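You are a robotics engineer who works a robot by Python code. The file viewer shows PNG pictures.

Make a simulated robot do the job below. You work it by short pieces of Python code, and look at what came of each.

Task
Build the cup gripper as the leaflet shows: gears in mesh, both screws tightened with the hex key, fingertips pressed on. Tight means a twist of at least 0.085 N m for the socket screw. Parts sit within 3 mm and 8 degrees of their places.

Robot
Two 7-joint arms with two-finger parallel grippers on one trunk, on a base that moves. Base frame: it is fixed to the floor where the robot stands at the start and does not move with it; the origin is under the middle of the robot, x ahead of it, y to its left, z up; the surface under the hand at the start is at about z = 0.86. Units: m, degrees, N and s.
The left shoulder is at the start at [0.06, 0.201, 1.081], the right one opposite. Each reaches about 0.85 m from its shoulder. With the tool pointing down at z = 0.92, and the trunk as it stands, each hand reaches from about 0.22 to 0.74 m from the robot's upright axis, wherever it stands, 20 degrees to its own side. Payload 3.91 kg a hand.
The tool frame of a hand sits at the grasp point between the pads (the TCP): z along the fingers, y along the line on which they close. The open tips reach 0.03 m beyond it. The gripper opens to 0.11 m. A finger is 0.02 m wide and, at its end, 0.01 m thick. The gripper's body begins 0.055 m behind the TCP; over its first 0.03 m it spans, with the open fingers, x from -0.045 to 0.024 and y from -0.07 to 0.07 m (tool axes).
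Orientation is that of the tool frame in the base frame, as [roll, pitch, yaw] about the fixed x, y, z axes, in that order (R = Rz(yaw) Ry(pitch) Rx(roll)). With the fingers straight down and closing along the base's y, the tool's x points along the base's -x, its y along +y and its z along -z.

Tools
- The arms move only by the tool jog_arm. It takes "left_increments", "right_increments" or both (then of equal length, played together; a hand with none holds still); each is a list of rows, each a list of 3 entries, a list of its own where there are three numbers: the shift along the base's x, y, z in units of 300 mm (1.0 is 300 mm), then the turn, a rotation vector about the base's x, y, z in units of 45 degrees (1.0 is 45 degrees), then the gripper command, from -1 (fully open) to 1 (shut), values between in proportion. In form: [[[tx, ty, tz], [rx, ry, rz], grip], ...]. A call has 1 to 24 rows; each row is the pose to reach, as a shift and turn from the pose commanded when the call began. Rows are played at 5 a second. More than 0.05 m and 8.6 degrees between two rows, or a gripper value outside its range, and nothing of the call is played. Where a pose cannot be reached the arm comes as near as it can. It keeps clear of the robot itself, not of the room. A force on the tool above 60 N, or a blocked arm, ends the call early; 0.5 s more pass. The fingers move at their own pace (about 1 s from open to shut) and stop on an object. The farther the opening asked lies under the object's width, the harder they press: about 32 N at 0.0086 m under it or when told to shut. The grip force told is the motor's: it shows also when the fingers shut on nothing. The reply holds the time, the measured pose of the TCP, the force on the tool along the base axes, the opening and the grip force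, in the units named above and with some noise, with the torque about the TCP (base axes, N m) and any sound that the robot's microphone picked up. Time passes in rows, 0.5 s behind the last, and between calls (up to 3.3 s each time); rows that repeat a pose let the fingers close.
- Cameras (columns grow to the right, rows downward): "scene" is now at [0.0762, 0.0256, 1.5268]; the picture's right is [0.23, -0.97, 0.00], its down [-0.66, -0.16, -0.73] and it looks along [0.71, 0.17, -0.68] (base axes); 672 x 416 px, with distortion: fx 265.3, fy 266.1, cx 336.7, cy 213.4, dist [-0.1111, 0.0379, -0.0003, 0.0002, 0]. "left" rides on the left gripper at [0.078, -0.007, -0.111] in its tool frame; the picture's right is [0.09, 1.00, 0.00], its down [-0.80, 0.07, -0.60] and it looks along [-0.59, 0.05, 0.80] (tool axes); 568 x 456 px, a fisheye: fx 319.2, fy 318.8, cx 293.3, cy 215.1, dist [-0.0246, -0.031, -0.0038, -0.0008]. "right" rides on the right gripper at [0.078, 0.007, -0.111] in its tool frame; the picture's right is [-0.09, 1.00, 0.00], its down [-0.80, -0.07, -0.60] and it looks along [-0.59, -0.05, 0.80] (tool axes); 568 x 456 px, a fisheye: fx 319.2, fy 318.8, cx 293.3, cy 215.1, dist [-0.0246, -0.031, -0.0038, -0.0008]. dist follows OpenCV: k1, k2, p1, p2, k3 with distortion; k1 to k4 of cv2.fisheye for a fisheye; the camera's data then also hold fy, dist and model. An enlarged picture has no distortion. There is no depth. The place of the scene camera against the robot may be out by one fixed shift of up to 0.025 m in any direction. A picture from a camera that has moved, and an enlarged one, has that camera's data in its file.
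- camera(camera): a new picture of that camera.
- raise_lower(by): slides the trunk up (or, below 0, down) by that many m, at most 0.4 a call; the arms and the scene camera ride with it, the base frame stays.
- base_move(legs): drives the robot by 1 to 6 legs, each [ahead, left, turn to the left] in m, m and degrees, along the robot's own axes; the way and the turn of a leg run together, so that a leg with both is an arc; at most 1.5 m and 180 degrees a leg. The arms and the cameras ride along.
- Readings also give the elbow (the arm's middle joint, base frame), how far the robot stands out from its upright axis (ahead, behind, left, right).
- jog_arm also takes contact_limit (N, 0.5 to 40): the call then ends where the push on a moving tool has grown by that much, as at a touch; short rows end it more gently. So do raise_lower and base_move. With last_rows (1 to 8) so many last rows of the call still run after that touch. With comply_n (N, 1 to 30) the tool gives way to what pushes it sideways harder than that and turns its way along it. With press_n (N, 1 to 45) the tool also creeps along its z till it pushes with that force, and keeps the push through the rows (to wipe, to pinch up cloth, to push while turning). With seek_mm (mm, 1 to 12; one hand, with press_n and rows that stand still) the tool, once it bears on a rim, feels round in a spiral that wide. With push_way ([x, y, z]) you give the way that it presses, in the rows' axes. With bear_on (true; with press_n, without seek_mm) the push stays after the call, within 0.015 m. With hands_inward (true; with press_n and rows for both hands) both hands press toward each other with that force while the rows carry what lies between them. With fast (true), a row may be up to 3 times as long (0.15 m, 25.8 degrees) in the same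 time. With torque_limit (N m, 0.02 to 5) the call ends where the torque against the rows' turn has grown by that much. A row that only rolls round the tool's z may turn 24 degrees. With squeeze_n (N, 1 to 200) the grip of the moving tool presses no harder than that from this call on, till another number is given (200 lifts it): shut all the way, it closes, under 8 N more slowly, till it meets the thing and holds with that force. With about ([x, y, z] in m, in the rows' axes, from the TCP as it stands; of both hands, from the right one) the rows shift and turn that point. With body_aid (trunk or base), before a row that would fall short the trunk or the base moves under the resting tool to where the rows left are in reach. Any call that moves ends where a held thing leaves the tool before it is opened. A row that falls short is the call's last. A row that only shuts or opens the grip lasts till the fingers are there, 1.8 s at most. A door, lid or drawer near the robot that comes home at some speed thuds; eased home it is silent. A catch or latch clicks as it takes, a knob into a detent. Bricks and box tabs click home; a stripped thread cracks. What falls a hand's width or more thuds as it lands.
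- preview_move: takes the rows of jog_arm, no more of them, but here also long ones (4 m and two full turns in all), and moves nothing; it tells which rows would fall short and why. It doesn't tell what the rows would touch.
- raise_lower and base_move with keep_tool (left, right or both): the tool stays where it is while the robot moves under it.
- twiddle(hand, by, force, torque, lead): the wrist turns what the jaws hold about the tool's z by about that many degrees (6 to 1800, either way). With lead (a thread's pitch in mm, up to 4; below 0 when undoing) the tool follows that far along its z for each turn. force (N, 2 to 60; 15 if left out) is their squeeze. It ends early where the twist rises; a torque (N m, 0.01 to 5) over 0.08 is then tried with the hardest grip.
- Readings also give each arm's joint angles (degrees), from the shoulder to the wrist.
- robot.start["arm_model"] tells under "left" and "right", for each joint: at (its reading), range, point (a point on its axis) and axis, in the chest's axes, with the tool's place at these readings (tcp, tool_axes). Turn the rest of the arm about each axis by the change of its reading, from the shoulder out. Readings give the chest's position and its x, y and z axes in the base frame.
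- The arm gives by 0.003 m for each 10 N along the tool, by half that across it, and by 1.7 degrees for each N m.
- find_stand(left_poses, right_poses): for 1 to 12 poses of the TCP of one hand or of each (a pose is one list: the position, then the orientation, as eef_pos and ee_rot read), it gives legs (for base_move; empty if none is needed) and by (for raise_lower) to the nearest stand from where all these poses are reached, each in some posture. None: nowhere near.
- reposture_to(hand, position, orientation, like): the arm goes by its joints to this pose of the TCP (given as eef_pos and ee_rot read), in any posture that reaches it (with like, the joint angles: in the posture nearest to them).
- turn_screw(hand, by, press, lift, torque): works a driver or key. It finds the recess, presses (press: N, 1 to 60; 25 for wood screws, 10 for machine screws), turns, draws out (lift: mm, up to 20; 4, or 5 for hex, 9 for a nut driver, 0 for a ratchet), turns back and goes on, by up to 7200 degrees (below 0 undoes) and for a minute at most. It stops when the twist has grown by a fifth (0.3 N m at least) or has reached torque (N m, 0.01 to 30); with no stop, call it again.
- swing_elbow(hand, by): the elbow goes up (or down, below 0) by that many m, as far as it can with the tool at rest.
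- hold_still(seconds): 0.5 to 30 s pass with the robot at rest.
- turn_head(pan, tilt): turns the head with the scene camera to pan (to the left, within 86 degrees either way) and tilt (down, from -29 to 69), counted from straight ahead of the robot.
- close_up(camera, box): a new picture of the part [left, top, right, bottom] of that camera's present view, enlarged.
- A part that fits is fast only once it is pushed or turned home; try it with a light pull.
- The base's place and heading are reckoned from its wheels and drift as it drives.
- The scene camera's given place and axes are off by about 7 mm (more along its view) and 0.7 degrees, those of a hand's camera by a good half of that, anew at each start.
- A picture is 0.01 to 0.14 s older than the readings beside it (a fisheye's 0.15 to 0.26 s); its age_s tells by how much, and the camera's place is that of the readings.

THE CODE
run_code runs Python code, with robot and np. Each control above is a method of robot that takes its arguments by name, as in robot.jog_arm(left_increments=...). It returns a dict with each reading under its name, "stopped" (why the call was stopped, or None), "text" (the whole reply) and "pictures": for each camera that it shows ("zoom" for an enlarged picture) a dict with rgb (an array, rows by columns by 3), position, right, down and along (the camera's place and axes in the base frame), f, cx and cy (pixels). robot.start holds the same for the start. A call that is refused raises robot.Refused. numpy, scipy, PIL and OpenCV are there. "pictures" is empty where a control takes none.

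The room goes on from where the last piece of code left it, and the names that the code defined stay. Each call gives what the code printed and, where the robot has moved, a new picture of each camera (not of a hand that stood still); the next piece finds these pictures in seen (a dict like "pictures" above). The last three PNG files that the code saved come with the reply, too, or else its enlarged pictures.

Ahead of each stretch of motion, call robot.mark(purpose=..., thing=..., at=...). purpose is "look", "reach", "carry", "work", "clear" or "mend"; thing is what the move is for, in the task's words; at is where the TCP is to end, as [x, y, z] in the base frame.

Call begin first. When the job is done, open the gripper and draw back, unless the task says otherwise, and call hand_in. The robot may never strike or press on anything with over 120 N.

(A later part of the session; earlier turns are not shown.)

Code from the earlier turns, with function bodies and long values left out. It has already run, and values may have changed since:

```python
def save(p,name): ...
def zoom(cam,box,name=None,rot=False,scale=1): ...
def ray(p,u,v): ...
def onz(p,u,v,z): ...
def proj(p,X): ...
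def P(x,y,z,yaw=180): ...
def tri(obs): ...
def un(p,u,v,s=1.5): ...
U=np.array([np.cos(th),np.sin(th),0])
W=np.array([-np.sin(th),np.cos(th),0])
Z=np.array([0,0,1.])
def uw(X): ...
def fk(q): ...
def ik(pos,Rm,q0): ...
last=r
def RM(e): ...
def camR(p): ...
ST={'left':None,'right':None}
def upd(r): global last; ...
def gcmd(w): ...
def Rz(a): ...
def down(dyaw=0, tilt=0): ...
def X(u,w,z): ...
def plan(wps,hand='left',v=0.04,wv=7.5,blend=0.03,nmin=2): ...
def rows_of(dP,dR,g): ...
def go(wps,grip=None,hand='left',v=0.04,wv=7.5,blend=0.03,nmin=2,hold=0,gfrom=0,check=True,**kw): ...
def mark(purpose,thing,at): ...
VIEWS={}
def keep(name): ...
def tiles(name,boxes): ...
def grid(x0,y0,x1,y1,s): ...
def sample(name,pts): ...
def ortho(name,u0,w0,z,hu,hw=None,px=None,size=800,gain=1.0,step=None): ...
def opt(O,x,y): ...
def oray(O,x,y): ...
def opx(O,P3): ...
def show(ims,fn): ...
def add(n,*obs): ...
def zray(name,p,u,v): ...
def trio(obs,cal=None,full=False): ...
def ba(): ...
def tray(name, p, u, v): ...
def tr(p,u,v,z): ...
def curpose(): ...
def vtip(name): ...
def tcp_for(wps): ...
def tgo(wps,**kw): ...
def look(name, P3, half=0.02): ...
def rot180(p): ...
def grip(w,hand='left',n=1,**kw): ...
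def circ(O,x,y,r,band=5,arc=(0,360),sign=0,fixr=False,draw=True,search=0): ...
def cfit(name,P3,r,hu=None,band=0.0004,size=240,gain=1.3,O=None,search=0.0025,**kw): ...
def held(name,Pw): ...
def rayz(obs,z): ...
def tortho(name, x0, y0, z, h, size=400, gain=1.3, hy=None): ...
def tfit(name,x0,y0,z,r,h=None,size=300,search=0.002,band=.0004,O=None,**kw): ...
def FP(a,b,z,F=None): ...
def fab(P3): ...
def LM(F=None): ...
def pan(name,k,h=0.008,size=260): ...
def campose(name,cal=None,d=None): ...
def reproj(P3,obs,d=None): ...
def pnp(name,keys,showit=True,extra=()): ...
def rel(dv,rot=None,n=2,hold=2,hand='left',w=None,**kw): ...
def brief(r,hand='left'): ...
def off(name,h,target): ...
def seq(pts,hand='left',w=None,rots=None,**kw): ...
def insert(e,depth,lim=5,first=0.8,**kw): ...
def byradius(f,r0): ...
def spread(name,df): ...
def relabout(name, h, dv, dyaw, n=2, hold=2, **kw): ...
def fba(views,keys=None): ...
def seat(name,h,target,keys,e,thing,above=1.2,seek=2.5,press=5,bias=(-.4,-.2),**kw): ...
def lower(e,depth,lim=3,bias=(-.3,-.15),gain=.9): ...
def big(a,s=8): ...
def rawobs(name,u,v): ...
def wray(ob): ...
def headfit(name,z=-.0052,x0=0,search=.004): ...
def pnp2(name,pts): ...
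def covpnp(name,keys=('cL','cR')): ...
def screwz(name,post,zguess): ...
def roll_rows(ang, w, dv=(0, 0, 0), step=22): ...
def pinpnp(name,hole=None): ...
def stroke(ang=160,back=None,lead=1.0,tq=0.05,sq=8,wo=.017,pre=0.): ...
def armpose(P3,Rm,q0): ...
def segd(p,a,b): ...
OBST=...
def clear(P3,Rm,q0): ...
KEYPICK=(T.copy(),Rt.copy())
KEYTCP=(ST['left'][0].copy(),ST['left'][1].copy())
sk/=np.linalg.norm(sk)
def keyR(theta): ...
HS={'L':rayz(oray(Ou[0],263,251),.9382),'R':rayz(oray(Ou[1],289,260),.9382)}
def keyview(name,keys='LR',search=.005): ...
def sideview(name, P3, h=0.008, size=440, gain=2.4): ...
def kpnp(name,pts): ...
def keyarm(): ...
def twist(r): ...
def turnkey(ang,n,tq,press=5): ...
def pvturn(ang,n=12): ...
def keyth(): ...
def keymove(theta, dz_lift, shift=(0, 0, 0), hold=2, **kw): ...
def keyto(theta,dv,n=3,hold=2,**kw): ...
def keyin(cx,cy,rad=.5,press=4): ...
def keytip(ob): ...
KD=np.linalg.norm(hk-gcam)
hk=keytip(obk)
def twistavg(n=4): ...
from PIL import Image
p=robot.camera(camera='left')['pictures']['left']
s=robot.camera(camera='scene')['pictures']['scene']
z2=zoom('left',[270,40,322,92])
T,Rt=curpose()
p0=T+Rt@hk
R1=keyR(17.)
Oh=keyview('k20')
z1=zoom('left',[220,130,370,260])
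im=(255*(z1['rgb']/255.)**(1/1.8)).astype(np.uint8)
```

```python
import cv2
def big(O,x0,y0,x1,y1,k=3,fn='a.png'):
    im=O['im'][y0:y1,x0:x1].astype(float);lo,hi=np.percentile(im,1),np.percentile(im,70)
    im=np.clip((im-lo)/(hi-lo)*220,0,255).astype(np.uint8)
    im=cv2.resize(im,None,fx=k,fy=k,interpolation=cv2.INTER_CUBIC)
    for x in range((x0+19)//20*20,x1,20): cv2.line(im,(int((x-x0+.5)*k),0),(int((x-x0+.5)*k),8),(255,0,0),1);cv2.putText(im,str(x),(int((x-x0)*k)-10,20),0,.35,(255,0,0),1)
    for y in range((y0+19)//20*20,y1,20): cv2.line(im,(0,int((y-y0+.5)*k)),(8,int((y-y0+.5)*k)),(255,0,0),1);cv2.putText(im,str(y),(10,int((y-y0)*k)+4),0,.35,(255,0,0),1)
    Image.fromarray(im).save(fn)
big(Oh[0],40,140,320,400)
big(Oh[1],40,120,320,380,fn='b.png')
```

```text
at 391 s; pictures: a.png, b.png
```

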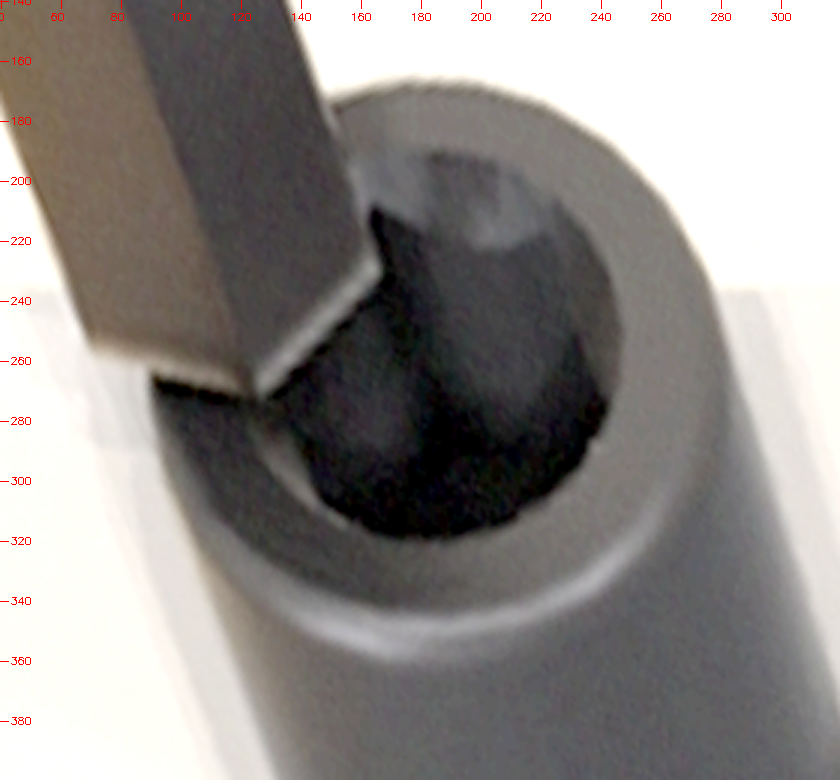

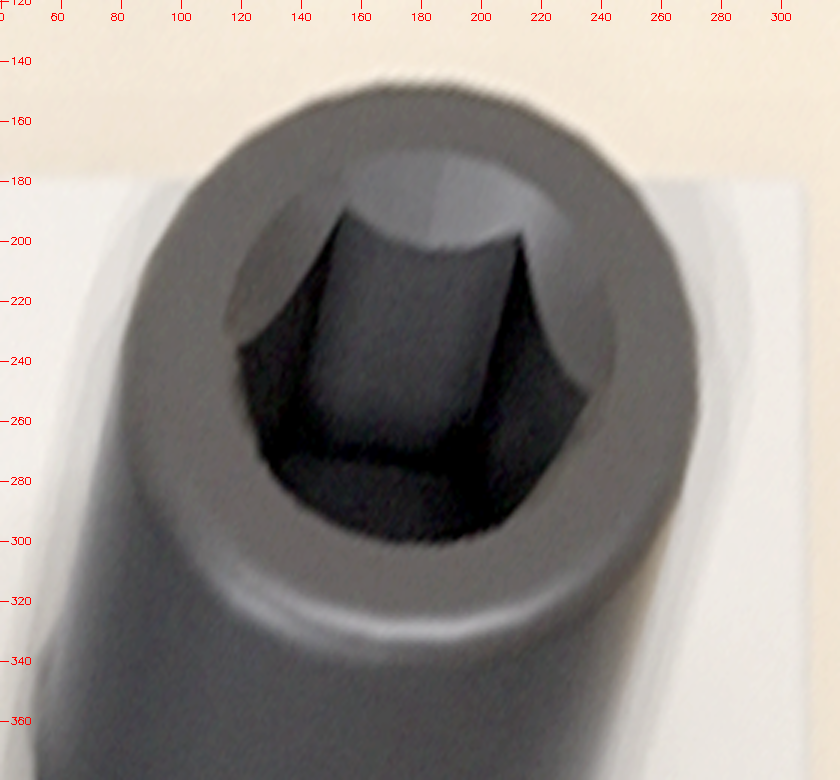

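```python
names=[(k,v.get('t')) for k,v in VIEWS.items() if v.get('t') and v['t']>330];print(names)
ims=[]
for k,t in names[-8:]:
    try:
        O=ortho(k,*uw(HS['L']),.009,size=300,gain=2.6);im=O['im'].copy();
        T,Rt=vtip(k);s=Rt@sk;th=np.degrees(np.arctan2(-(s@U),s@W))
        cv2.putText(im,f'{k} {t} {th:.0f}',(5,15),0,.5,(255,0,0),1);ims.append(im)
    except Exception as ex: print(k,ex)
while len(ims)<8: ims.append(np.zeros_like(ims[0]))
Image.fromarray(np.concatenate([np.concatenate(ims[:4],1),np.concatenate(ims[4:],1)],0)).save('a.png')
```

```text
[('k10', 335.2), ('k11', 339.8), ('k12', 344.8), ('k13', 345.9), ('k14', 348.0), ('k15', 350.5), ('k16', 351.4), ('k17', 351.9), ('k18', 353.9), ('k19', 362.7), ('k20', 391.2), ('k21', 370.5), ('k22', 381.0), ('k23', 388.1)]
at 391 s; pictures: a.png
```

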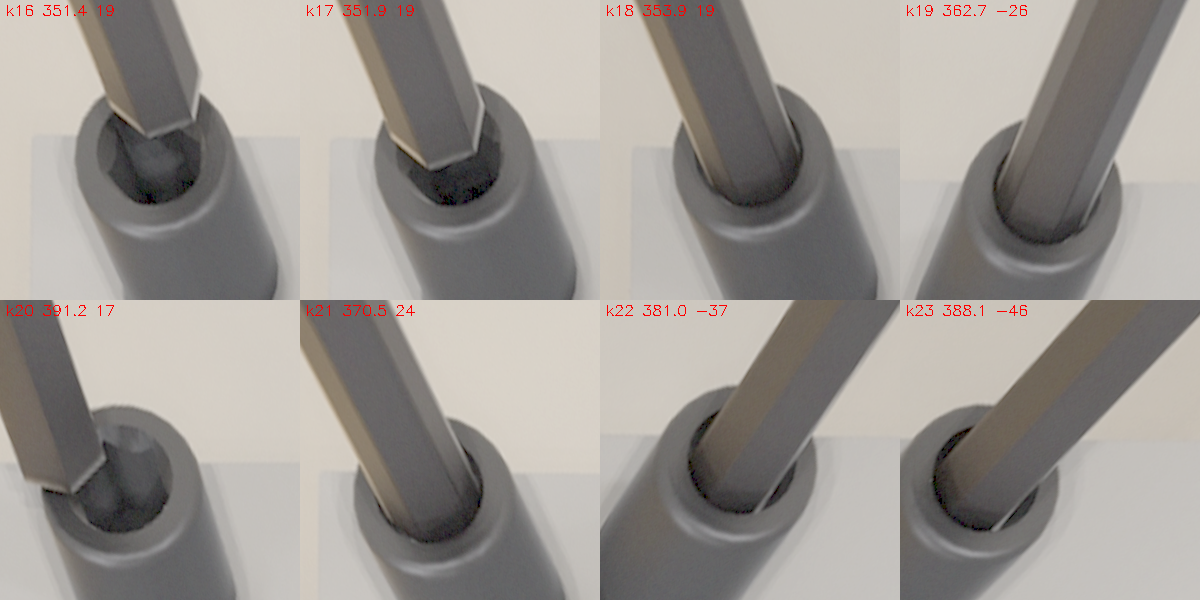

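```python
obk=oray(Oh[0],112,215);pts=[(HS['L'],oray(Oh[0],183,254.5)),(HS['R'],oray(Oh[1],180,235.5))]
kpnp('k20',pts);hk_old=hk.copy();hk=keytip(obk);print(hk_old,hk,KD)
e=off('k20',hk,HS['L'])
print(last['left_joint angles'])
```

```text
k20 d [ 1.23 -0.8   0.35  0.1   0.08 -0.48] [0.02, 0.02]
[ 0.0414 -0.      0.0409] [ 0.0414 -0.0003  0.0409] 0.18311226434949784
offset [1.51 3.38 0.36] rpy [ 179.6    44.41 -152.97]
[94.8, 18.5, -25.9, 92.7, 75.4, 20.0, -69.1]
at 391 s; pictures: none, as the robot has not moved
```

```python
r=keyto(24.5,[-e[0]*.9,-e[1]*.9,1.2])
print(keyth(),last['left_joint angles'])
Oh=keyview('k30');big(Oh[0],60,80,340,340);big(Oh[1],60,100,340,360,fn='b.png')
```

```text
t 392.5 stop None uwz [0.8413 0.206  1.0158] rot [-179.5, 45.3, -144.8] F [-0.3, -0.8, -0.5] M [0.01, -0.01, -0.01] w 0.0045 gf 32.1
24.21690448210726 [88.9, 17.9, -29.2, 94.2, 70.2, 13.3, -57.3]
at 393 s; pictures: scene, left, a.png, b.png
```

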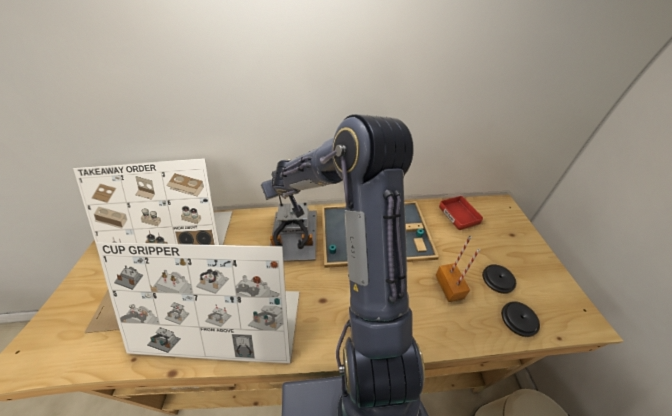

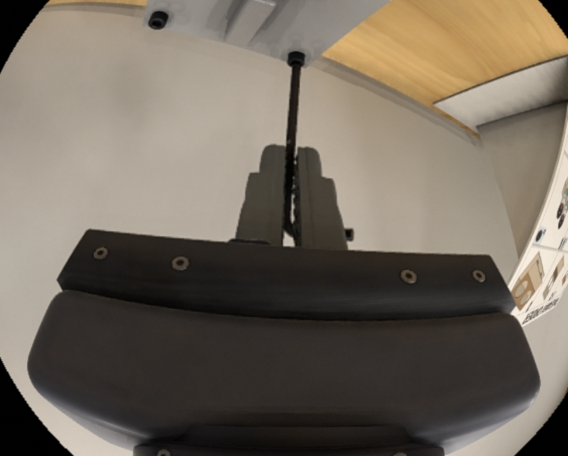

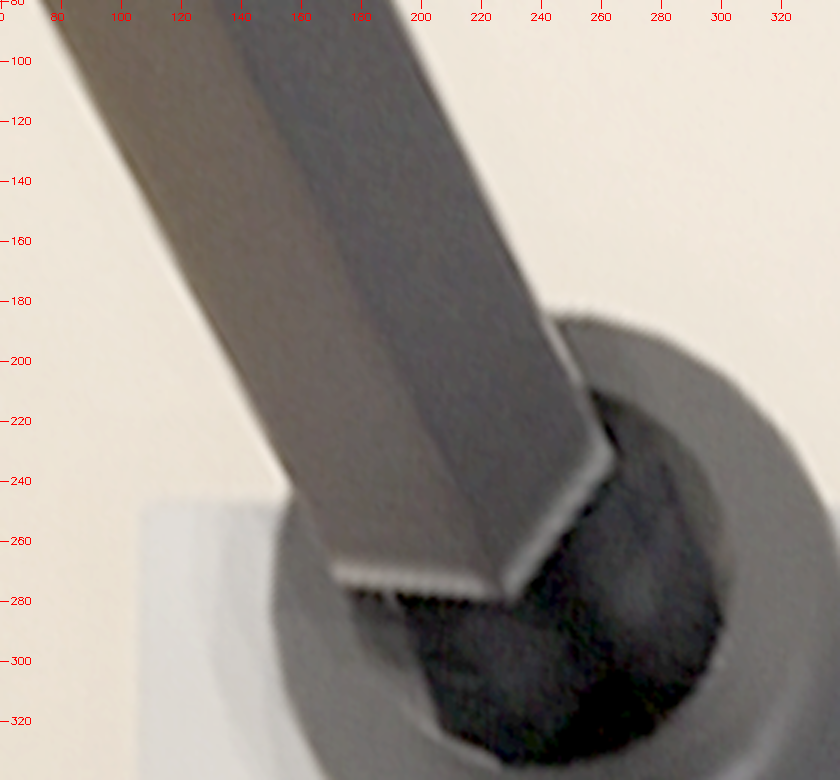

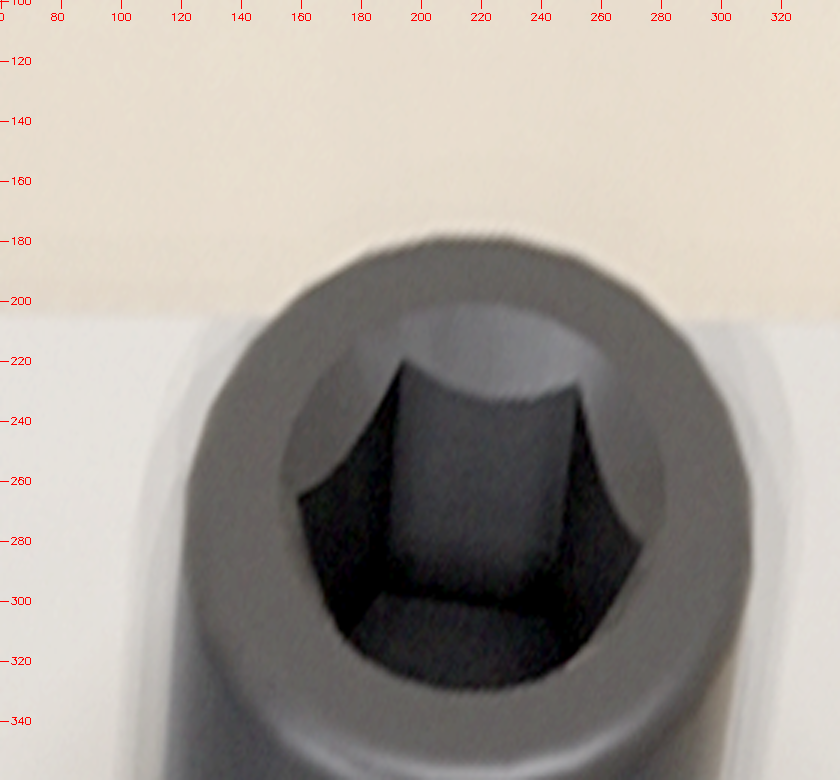

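```python
obk=oray(Oh[0],207.5,228);pts=[(HS['L'],oray(Oh[0],239.5,271)),(HS['R'],oray(Oh[1],217,265))]
kpnp('k30',pts);hk=keytip(obk);e=off('k30',hk,HS['L'])
if np.hypot(e[0],e[1])<1.8:
    if e[2]>2: seq([[-e[0]*.85,-e[1]*.85,-(e[2]-1.5)]]*2);r=keyin(0,0,rad=.7)
    else: r=keyin(-e[0]*.85,-e[1]*.85,rad=.7)
    Oh=keyview('k31');show(Oh,'a.png');e=off('k31',hk,HS['L'])
```

```text
k30 d [ 0.36  0.76  1.62 -0.05  0.03 -0.22] [0.01, 0.01]
offset [0.51 0.79 1.3 ] rpy [-179.46   45.21 -145.03]
t 394.5 stop None uwz [0.8401 0.2052 1.0107] rot [-179.5, 45.7, -144.8] F [-0.1, -1.0, 4.8] M [0.05, -0.02, 0.0] w 0.0045 gf 31.9
offset [-2.34  1.72 -4.62] rpy [-179.68   45.43 -144.95]
at 395 s; pictures: scene, left, a.png
```

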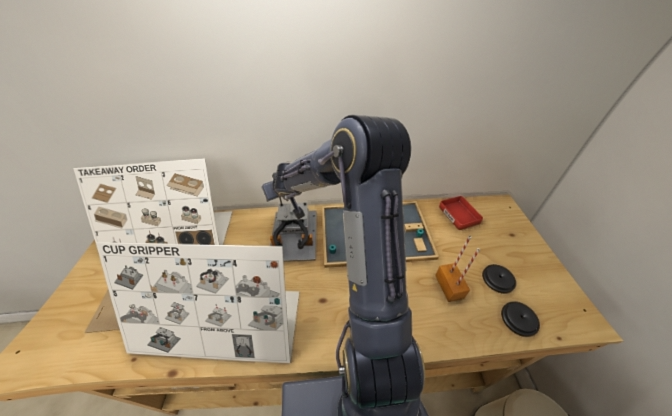

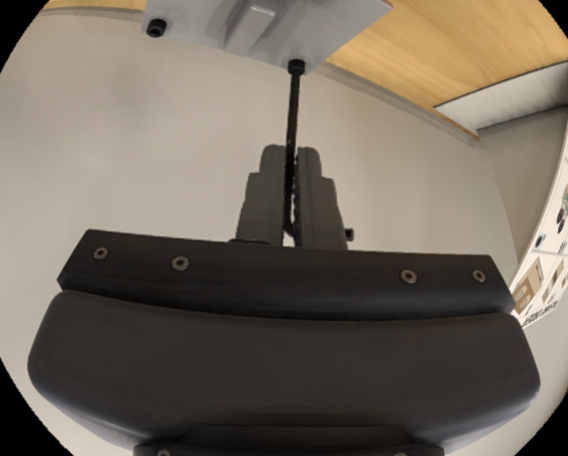

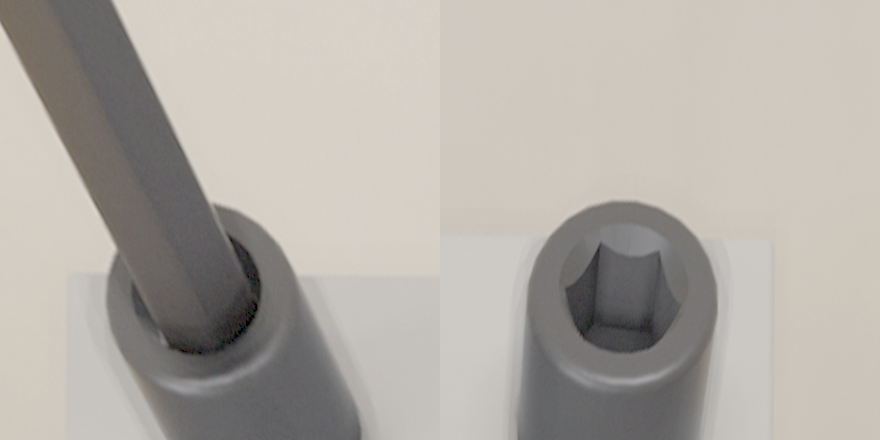

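```python
b0=twist(last)
r=turnkey(20,10,.16,press=8);print(keyth());twistavg(3)
z1=zoom('left',[220,130,370,260]);im=(255*(z1['rgb']/255.)**(1/1.8)).astype(np.uint8)
Oh=keyview('k32');show([Oh[0],im],'a.png')
```

```text
F [-0.1 -1.   4.8] M [ 0.05 -0.02  0.  ] about the tip [0.075 0.055 0.016]
t 397.0 stop None uwz [0.8392 0.2108 1.0098] rot [-179.9, 45.9, -164.8] F [-0.1, 0.1, 6.7] M [0.0, -0.17, 0.1] w 0.0045 gf 32.0
   F [-0.1  0.1  6.7] M [ 0.   -0.17  0.1 ] about the tip [-0.043 -0.043  0.097]
4.473827471891221
twist [ 0.026  0.049 -0.007] mean 0.022 F [-0.2 -0.2  7.7]
at 399 s; pictures: scene, left, a.png
```

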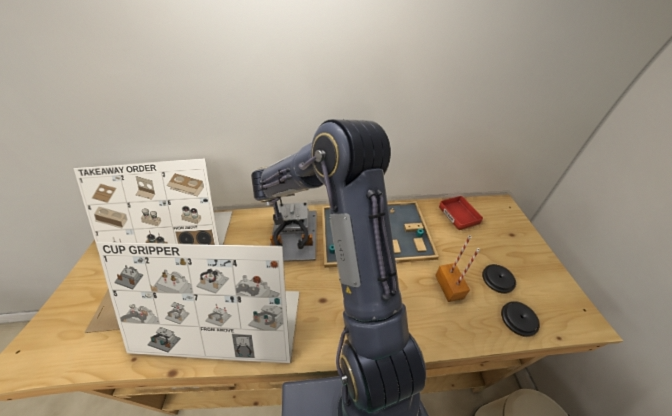

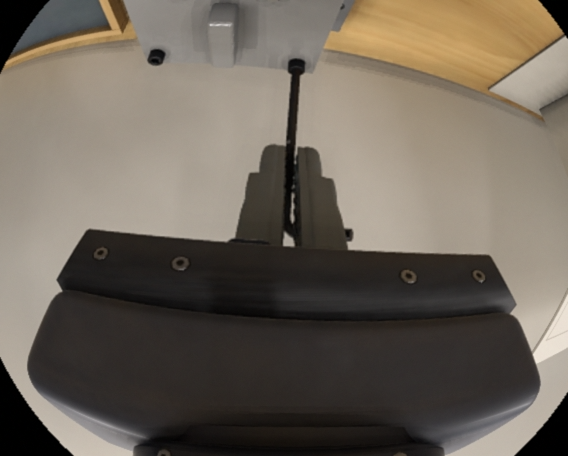

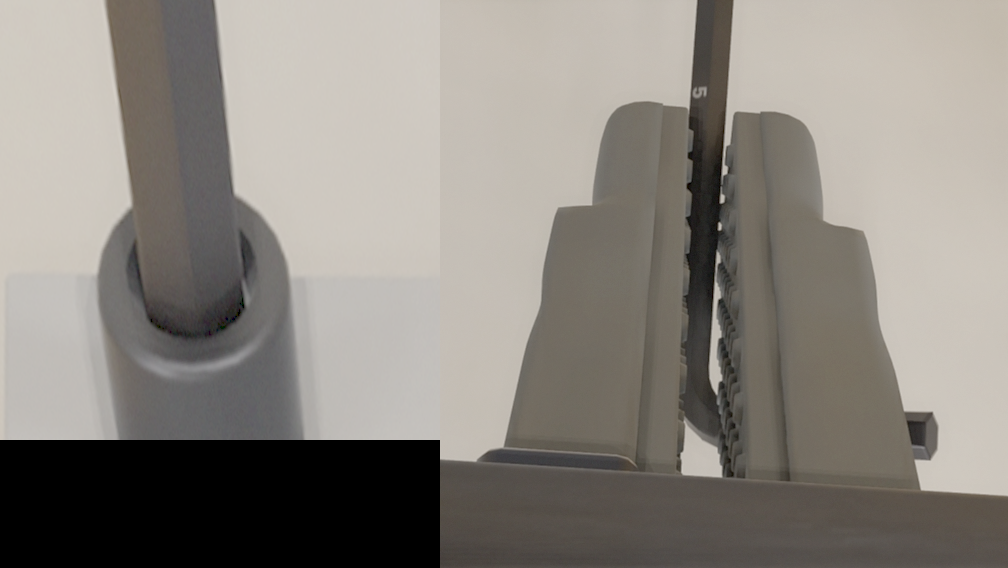

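```python
r=turnkey(22,9,.14,press=8);print(keyth());print(r['text'].split('\n')[-3:])
z1=zoom('left',[220,130,370,260]);im=(255*(z1['rgb']/255.)**(1/1.8)).astype(np.uint8)
Oh=keyview('k33');show([Oh[0],im],'a.png')
```

```text
t 400.8 stop None uwz [0.8391 0.2187 1.0103] rot [-179.8, 45.8, 173.5] F [-0.4, -0.5, 7.8] M [-0.06, -0.17, 0.1] w 0.0045 gf 31.8
   F [-0.4 -0.5  7.8] M [-0.06 -0.17  0.1 ] about the tip [ 0.001 -0.042  0.111]
-17.436211074530423
['chest position: [0.0866, 0.0586, 1.0798]', 'chest axes: [[0.2165, -0.9763, -0.0004], [0.9763, 0.2165, -0.0007], [0.0008, -0.0002, 1.0]]', 'head pan, tilt: [83.9, 44.9]']
at 401 s; pictures: scene, left, a.png
```

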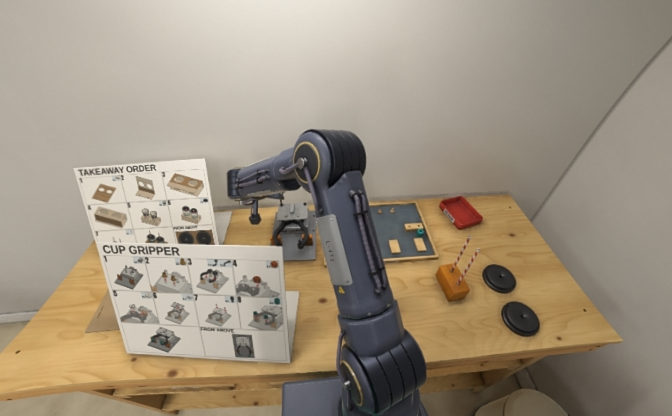

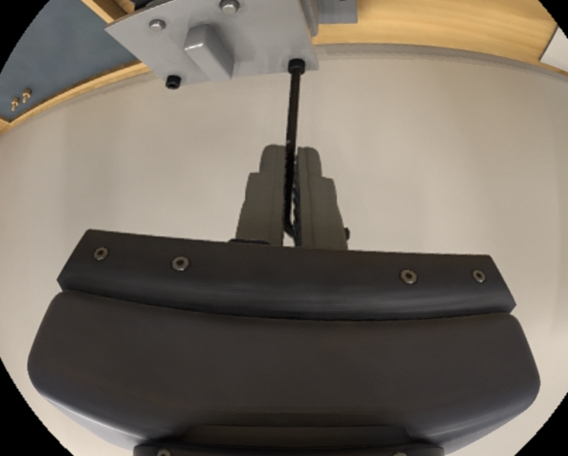

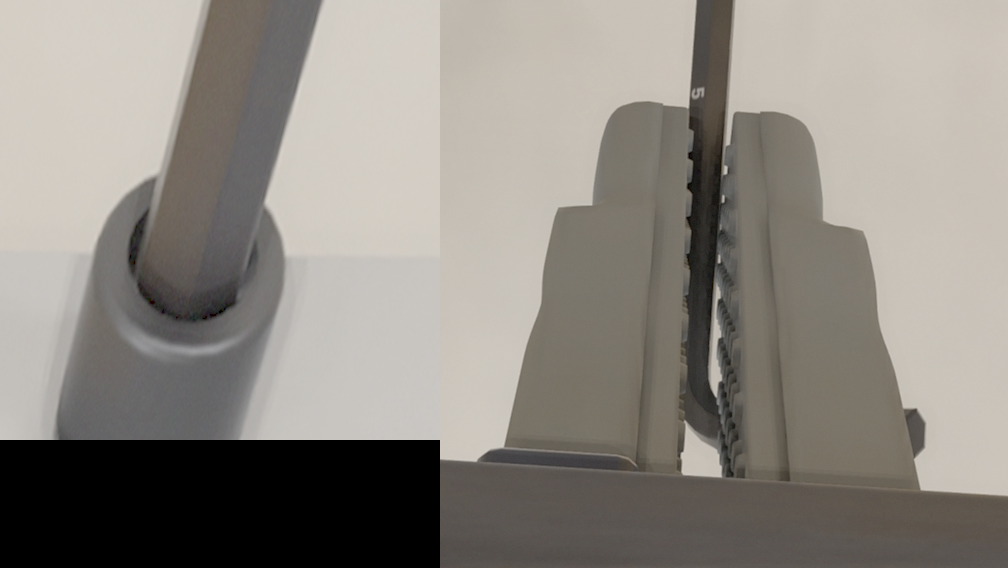

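```python
r=turnkey(14,6,.07,press=8);print(keyth())
z1=zoom('left',[220,130,370,260]);im=(255*(z1['rgb']/255.)**(1/1.8)).astype(np.uint8)
Oh=keyview('k34');show([Oh[0],im],'a.png')
```

```text
t 402.5 stop None uwz [0.8425 0.2213 1.0099] rot [-179.7, 45.6, 159.7] F [-0.4, -2.7, 7.3] M [-0.23, -0.18, 0.13] w 0.0045 gf 32.3
   F [-0.4 -2.7  7.3] M [-0.23 -0.18  0.13] about the tip [ 0.039 -0.073  0.184]
-31.17049199737281
at 403 s; pictures: scene, left, a.png
```

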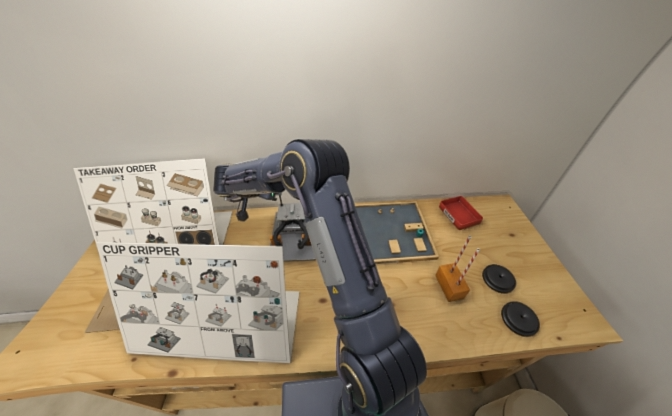

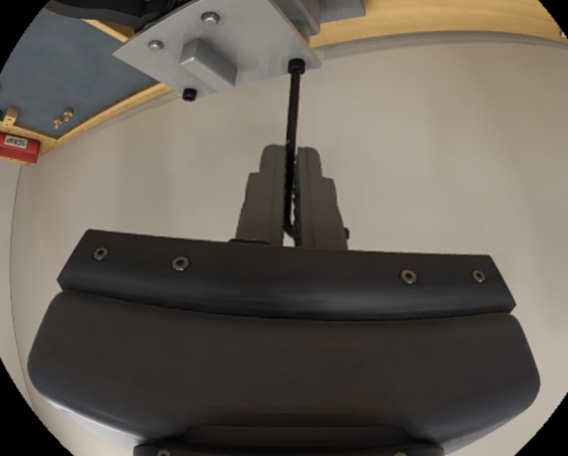

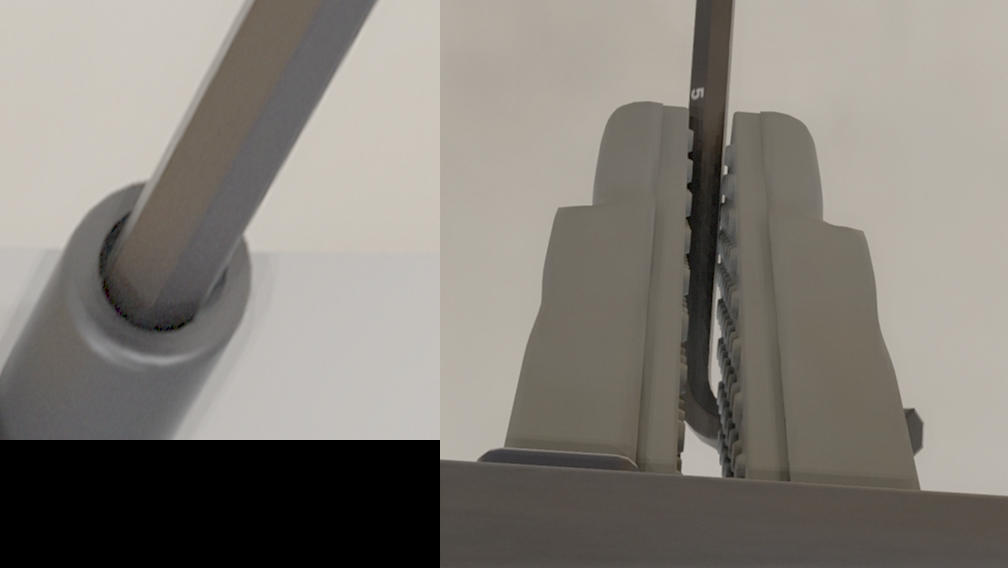

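```python
T,Rt=curpose();p0=T+Rt@hk;th=keyth();dLR=HS['R']-HS['L']
def kp(p,t): R_=keyR(t);return (p-R_@hk,R_)
pe=p0+dLR+Z*.0115+X(-.0008,-.0015,0)
wps=[kp(p0+Z*.002,th+6),kp(p0+Z*.011,th+7),kp(p0+Z*.028+dLR*.12,th+13),kp(p0+Z*.034+dLR*.5,th+27),kp(p0+Z*.028+dLR*.88,8),kp(pe+Z*.006,12),kp(pe,12.5)]
W_=tcp_for(wps);mark('reach','hex key, right screw',W_[-1][0])
go(W_,v=.011,wv=5,blend=.004,hold=2,check='only')
```

```text
17 every row is in reach
at 403 s; pictures: scene
```

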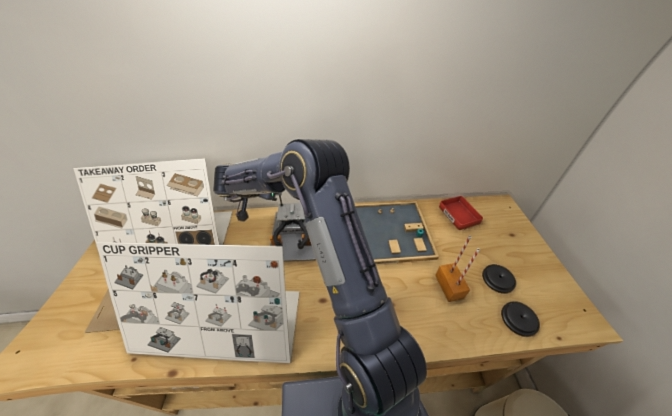

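```python
r=go(W_,v=.011,wv=5,blend=.004,hold=2);print(keyth(),last['left_joint angles'])
z1=zoom('left',[220,130,370,260]);im=(255*(z1['rgb']/255.)**(1/1.8)).astype(np.uint8)
Oh=keyview('k35');show([Oh[0],Oh[1],im],'a.png')
```

```text
t 406.1 stop None uwz [0.8399 0.1285 1.0174] rot [180.0, 44.9, -157.3] F [0.3, -1.0, -0.3] M [0.0, -0.04, 0.02] w 0.0043 gf 32.0
12.015012014959748 [88.5, 12.8, -20.4, 99.4, 72.5, 12.0, -68.7]
at 406 s; pictures: scene, left, a.png
```

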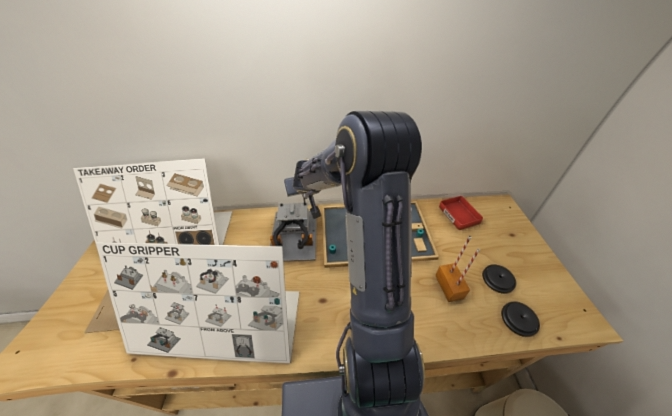

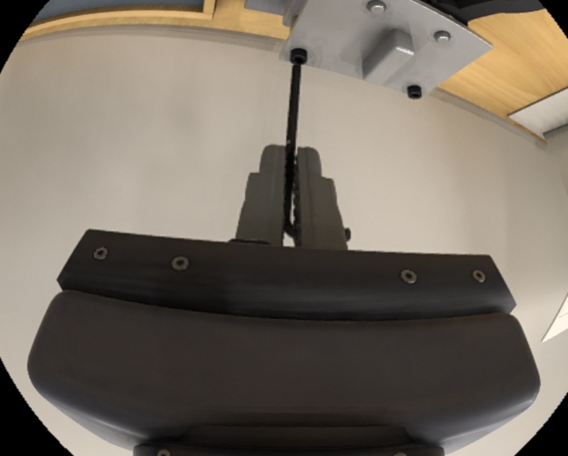

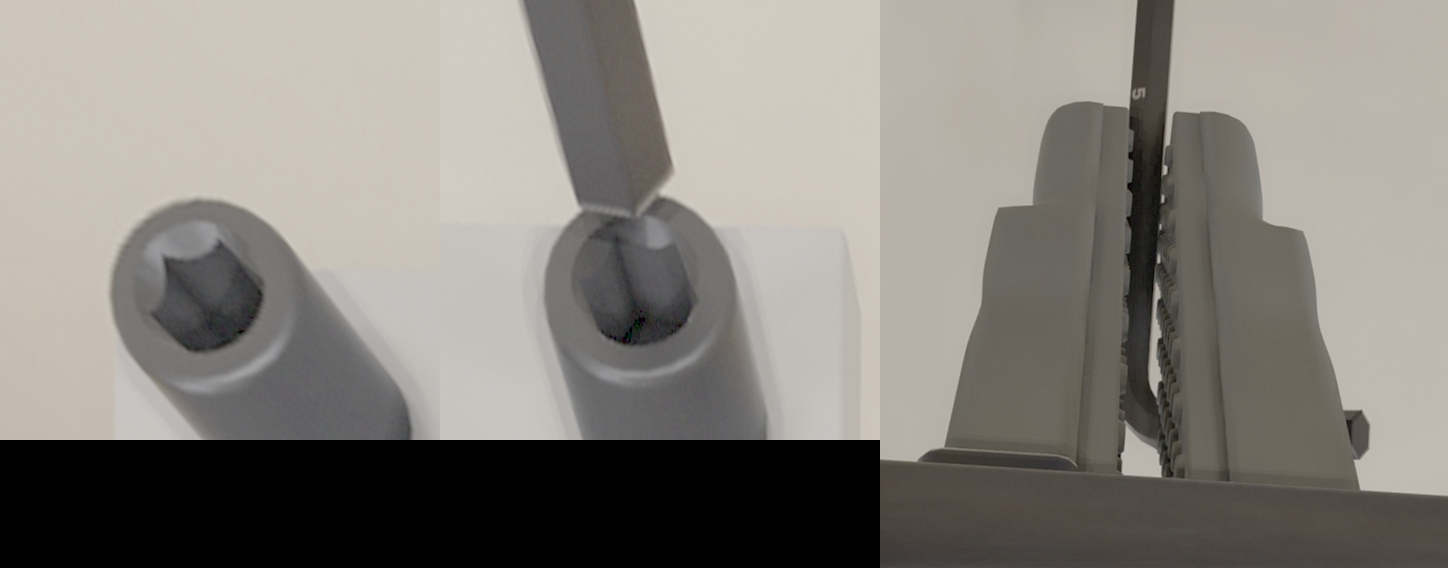

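```python
big(Oh[0],60,160,340,420);big(Oh[1],60,120,340,380,fn='b.png')
```

```text
at 406 s; pictures: a.png, b.png
```

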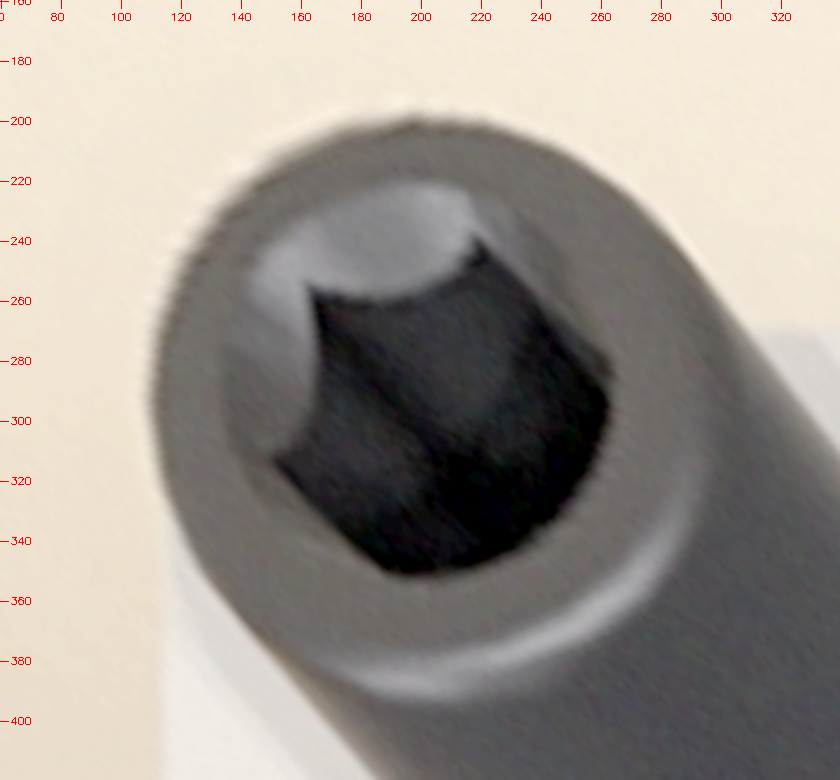

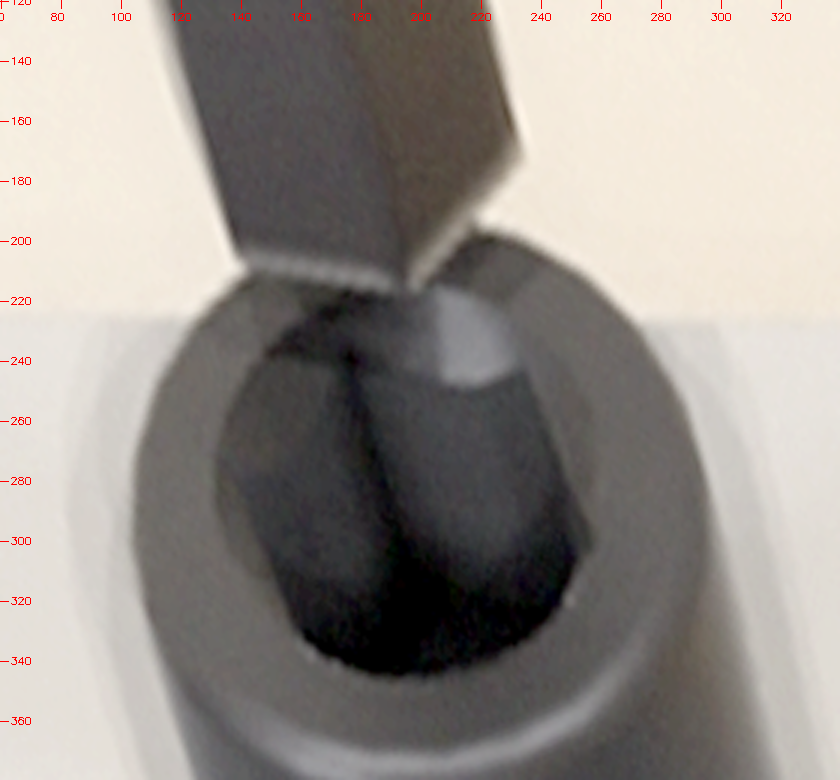

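```python
obk=oray(Oh[1],175.5,162);pts=[(HS['L'],oray(Oh[0],198,285.5)),(HS['R'],oray(Oh[1],195,279.5))]
kpnp('k35',pts);hk=keytip(obk);print(hk);e=off('k35',hk,HS['R'])
if np.hypot(e[0],e[1])<2.5:
    mark('work','hex key, right screw',ST['left'][0]-X(*e)/1000-Z*.004)
    if e[2]>2: seq([[-e[0]*.85,-e[1]*.85,-(e[2]-1.5)]]*2);r=keyin(0,0,rad=.7)
    else: r=keyin(-e[0]*.85,-e[1]*.85,rad=.7)
    Oh=keyview('k36');show(Oh,'a.png');e=off('k36',hk,HS['R'])
```

```text
k35 d [ 2.28  0.08  0.57 -0.12 -0.   -0.33] [0.01, 0.01]
[0.0415 0.0002 0.0409]
offset [2.44 0.07 2.59] rpy [-179.83   44.55 -157.6 ]
t 406.6 stop None uwz [0.8382 0.1283 1.0164] rot [-179.9, 44.9, -157.3] F [-0.7, -0.5, -0.5] M [-0.01, -0.01, 0.01] w 0.0043 gf 31.7
t 408.6 stop None uwz [0.8372 0.1292 1.0092] rot [-179.9, 44.9, -157.4] F [0.9, 0.1, 3.4] M [0.02, -0.08, 0.0] w 0.0044 gf 32.7
offset [-1.43  2.27 -4.  ] rpy [ 179.84   44.8  -157.42]
at 409 s; pictures: scene, left, a.png
```

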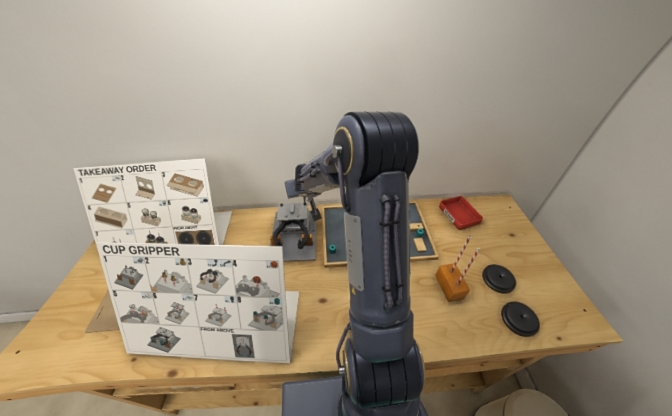

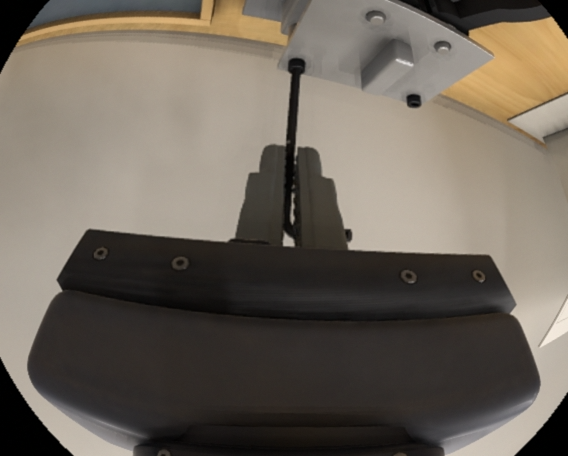

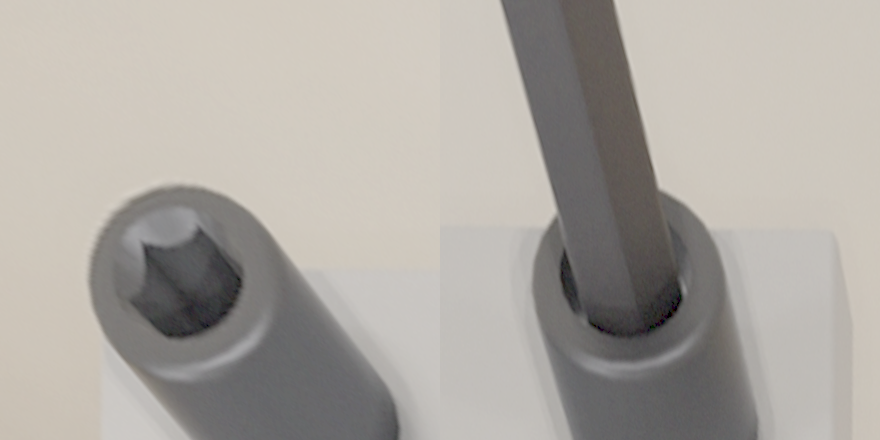

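```python
pvturn(60)
r=turnkey(60,15,.12,press=7);print(keyth())
z1=zoom('left',[220,130,370,260]);im=(255*(z1['rgb']/255.)**(1/1.8)).astype(np.uint8)
Oh=keyview('k37');show([Oh[0],Oh[1],im],'a.png')
```

```text
every row is in reach
t 412.5 stop None uwz [0.8437 0.1481 1.0113] rot [-179.4, 45.3, 143.3] F [-0.3, -1.3, 5.7] M [-0.21, -0.05, 0.05] w 0.0044 gf 31.9
   F [-0.3 -1.3  5.7] M [-0.21 -0.05  0.05] about the tip [-0.037  0.016  0.074]
-47.70913680441649
at 413 s; pictures: scene, left, a.png
```

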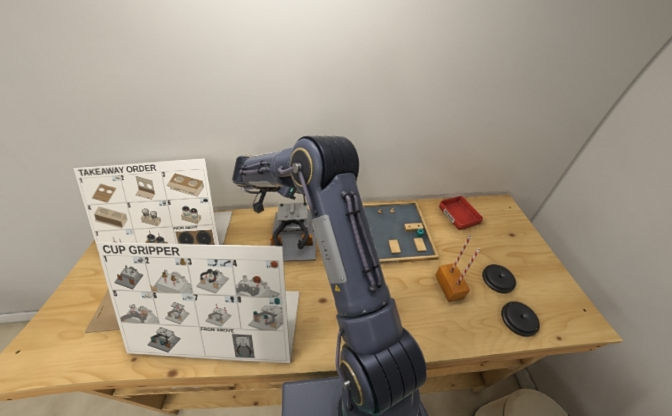

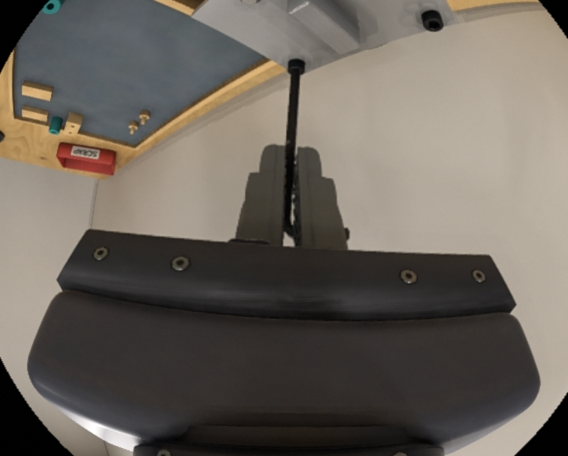

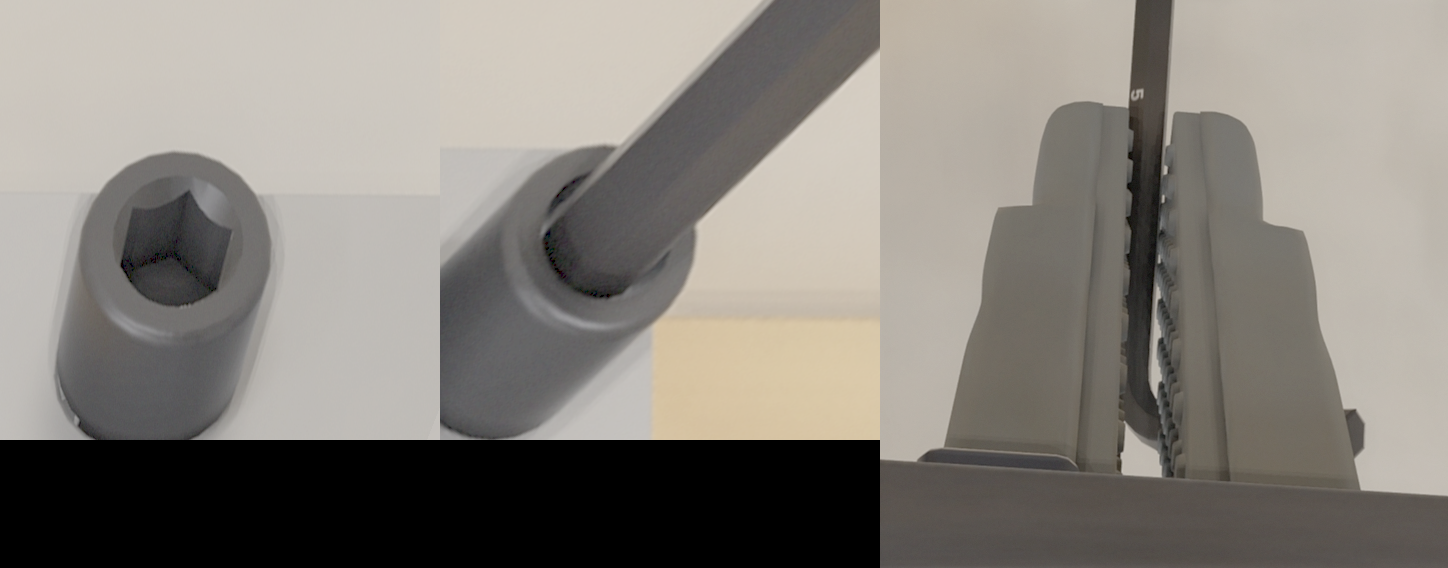

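```python
pvturn(35,7);print(last['left_joint angles'],OBST)
a=keyarm();P0,R0=ST['left']
for ang in (0,15,25,35):
    q=clear(P0+a-Rz(-ang)@a,Rz(-ang)@R0,np.array(last['left_joint angles']))
    print('   cam',uw(P0+a-Rz(-ang)@a+Rz(-ang)@R0@np.array([.078,-.007,-.111])).round(3))
print([ (j.get('range')) for j in robot.start['arm_model']['left']['joints']] if 'joints' in robot.start['arm_model']['left'] else robot.start['arm_model']['left'])
```

```text
every row is in reach
[112.1, 30.7, -16.3, 72.4, 70.1, 72.9, -111.2] {'straw1': array([ 0.6039, -0.1637,  1.065 ]), 'straw2': array([ 0.5652, -0.1741,  1.065 ]), 'straw1m': array([ 0.6039, -0.1637,  1.    ]), 'leaf': array([0.4835, 0.242 , 1.12  ]), 'cup': array([0.4444, 0.0555, 0.98  ])}
[ 112.   31.  -16.   72.   70.   73. -111.] 0.0 elbow [0.549 0.062 1.297] wrist [0.747 0.257 1.156] {'straw1': np.float64(0.349), 'straw2': np.float64(0.332), 'straw1m': np.float64(0.37), 'leaf': np.float64(0.161), 'cup': np.float64(0.173)}
   cam [0.749 0.243 1.034]
[ 115.   38.  -15.   58.   66.   86. -115.] 0.0 elbow [0.567 0.084 1.265] wrist [0.783 0.281 1.156] {'straw1': np.float64(0.349), 'straw2': np.float64(0.334), 'straw1m': np.float64(0.369), 'leaf': np.float64(0.133), 'cup': np.float64(0.168)}
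   cam [0.781 0.267 1.034]
[ 116.   43.  -15.   47.   63.   95. -117.] 0.0 elbow [0.578 0.099 1.238] wrist [0.809 0.292 1.156] {'straw1': np.float64(0.35), 'straw2': np.float64(0.334), 'straw1m': np.float64(0.368), 'leaf': np.float64(0.11), 'cup': np.float64(0.164)}
   cam [0.805 0.278 1.034]
[ 117.   50.  -15.   33.   62.  104. -117.] 0.0 elbow [0.59  0.114 1.203] wrist [0.838 0.298 1.156] {'straw1': np.float64(0.35), 'straw2': np.float64(0.335), 'straw1m': np.float64(0.366), 'leaf': np.float64(0.083), 'cup': np.float64(0.157)}
   cam [0.831 0.285 1.034]
{'at': [-8.14, -1.82, 1.51, 94.28, -19.72, 90.96, 9.91], 'range': [[-129.0, 129.0], [-84.0, 118.0], [-147.0, 147.0], [2.0, 152.0], [-164.0, 164.0], [-115.0, 115.0], [-172.0, 172.0]], 'point': [[0.0589, 0.1458, -0.1508], [0.0587, 0.2009, 0.0004], [0.0554, 0.236, 0.0955], [0.0477, 0.318, 0.3173], [0.146, 0.3008, 0.3191], [0.355, 0.2643, 0.3229], [0.3551, 0.2644, 0.2529]], 'axis': [[-0.0011, 0.3425, 0.9396], [0.142, 0.9301, -0.3388], [0.0325, -0.3465, -0.9375], [0.168, 0.9265, -0.3366], [-0.9849, 0.172, -0.0181], [0.172, 0.9851, 0.0008], [-0.0014, -0.0005, 1.0]], 'slides': [False, False, False, False, False, False, False], 'tcp': [0.3553, 0.2644, 0.1179], 'tool_axes': [[-1.0, 0.0, -0.0014], [0.0, 1.0, 0.0005], [0.0014, 0.0005, -1.0]]}
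at 413 s; pictures: scene
```

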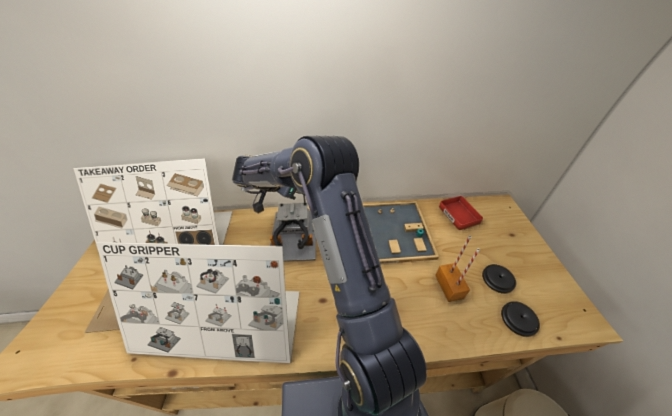

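```python
r=turnkey(22,9,.11,press=8);print(keyth())
z1=zoom('left',[220,130,370,260]);im=(255*(z1['rgb']/255.)**(1/1.8)).astype(np.uint8)
Oh=keyview('k38','R');show([Oh[0],im],'a.png')
```

```text
t 414.7 stop None uwz [0.8494 0.1498 1.0097] rot [180.0, 45.3, 121.0] F [-0.7, -1.0, 6.8] M [-0.29, -0.11, 0.08] w 0.0044 gf 32.2
   F [-0.7 -1.   6.8] M [-0.29 -0.11  0.08] about the tip [-0.095 -0.094  0.102]
-69.52684179981841
at 415 s; pictures: scene, left, a.png
```

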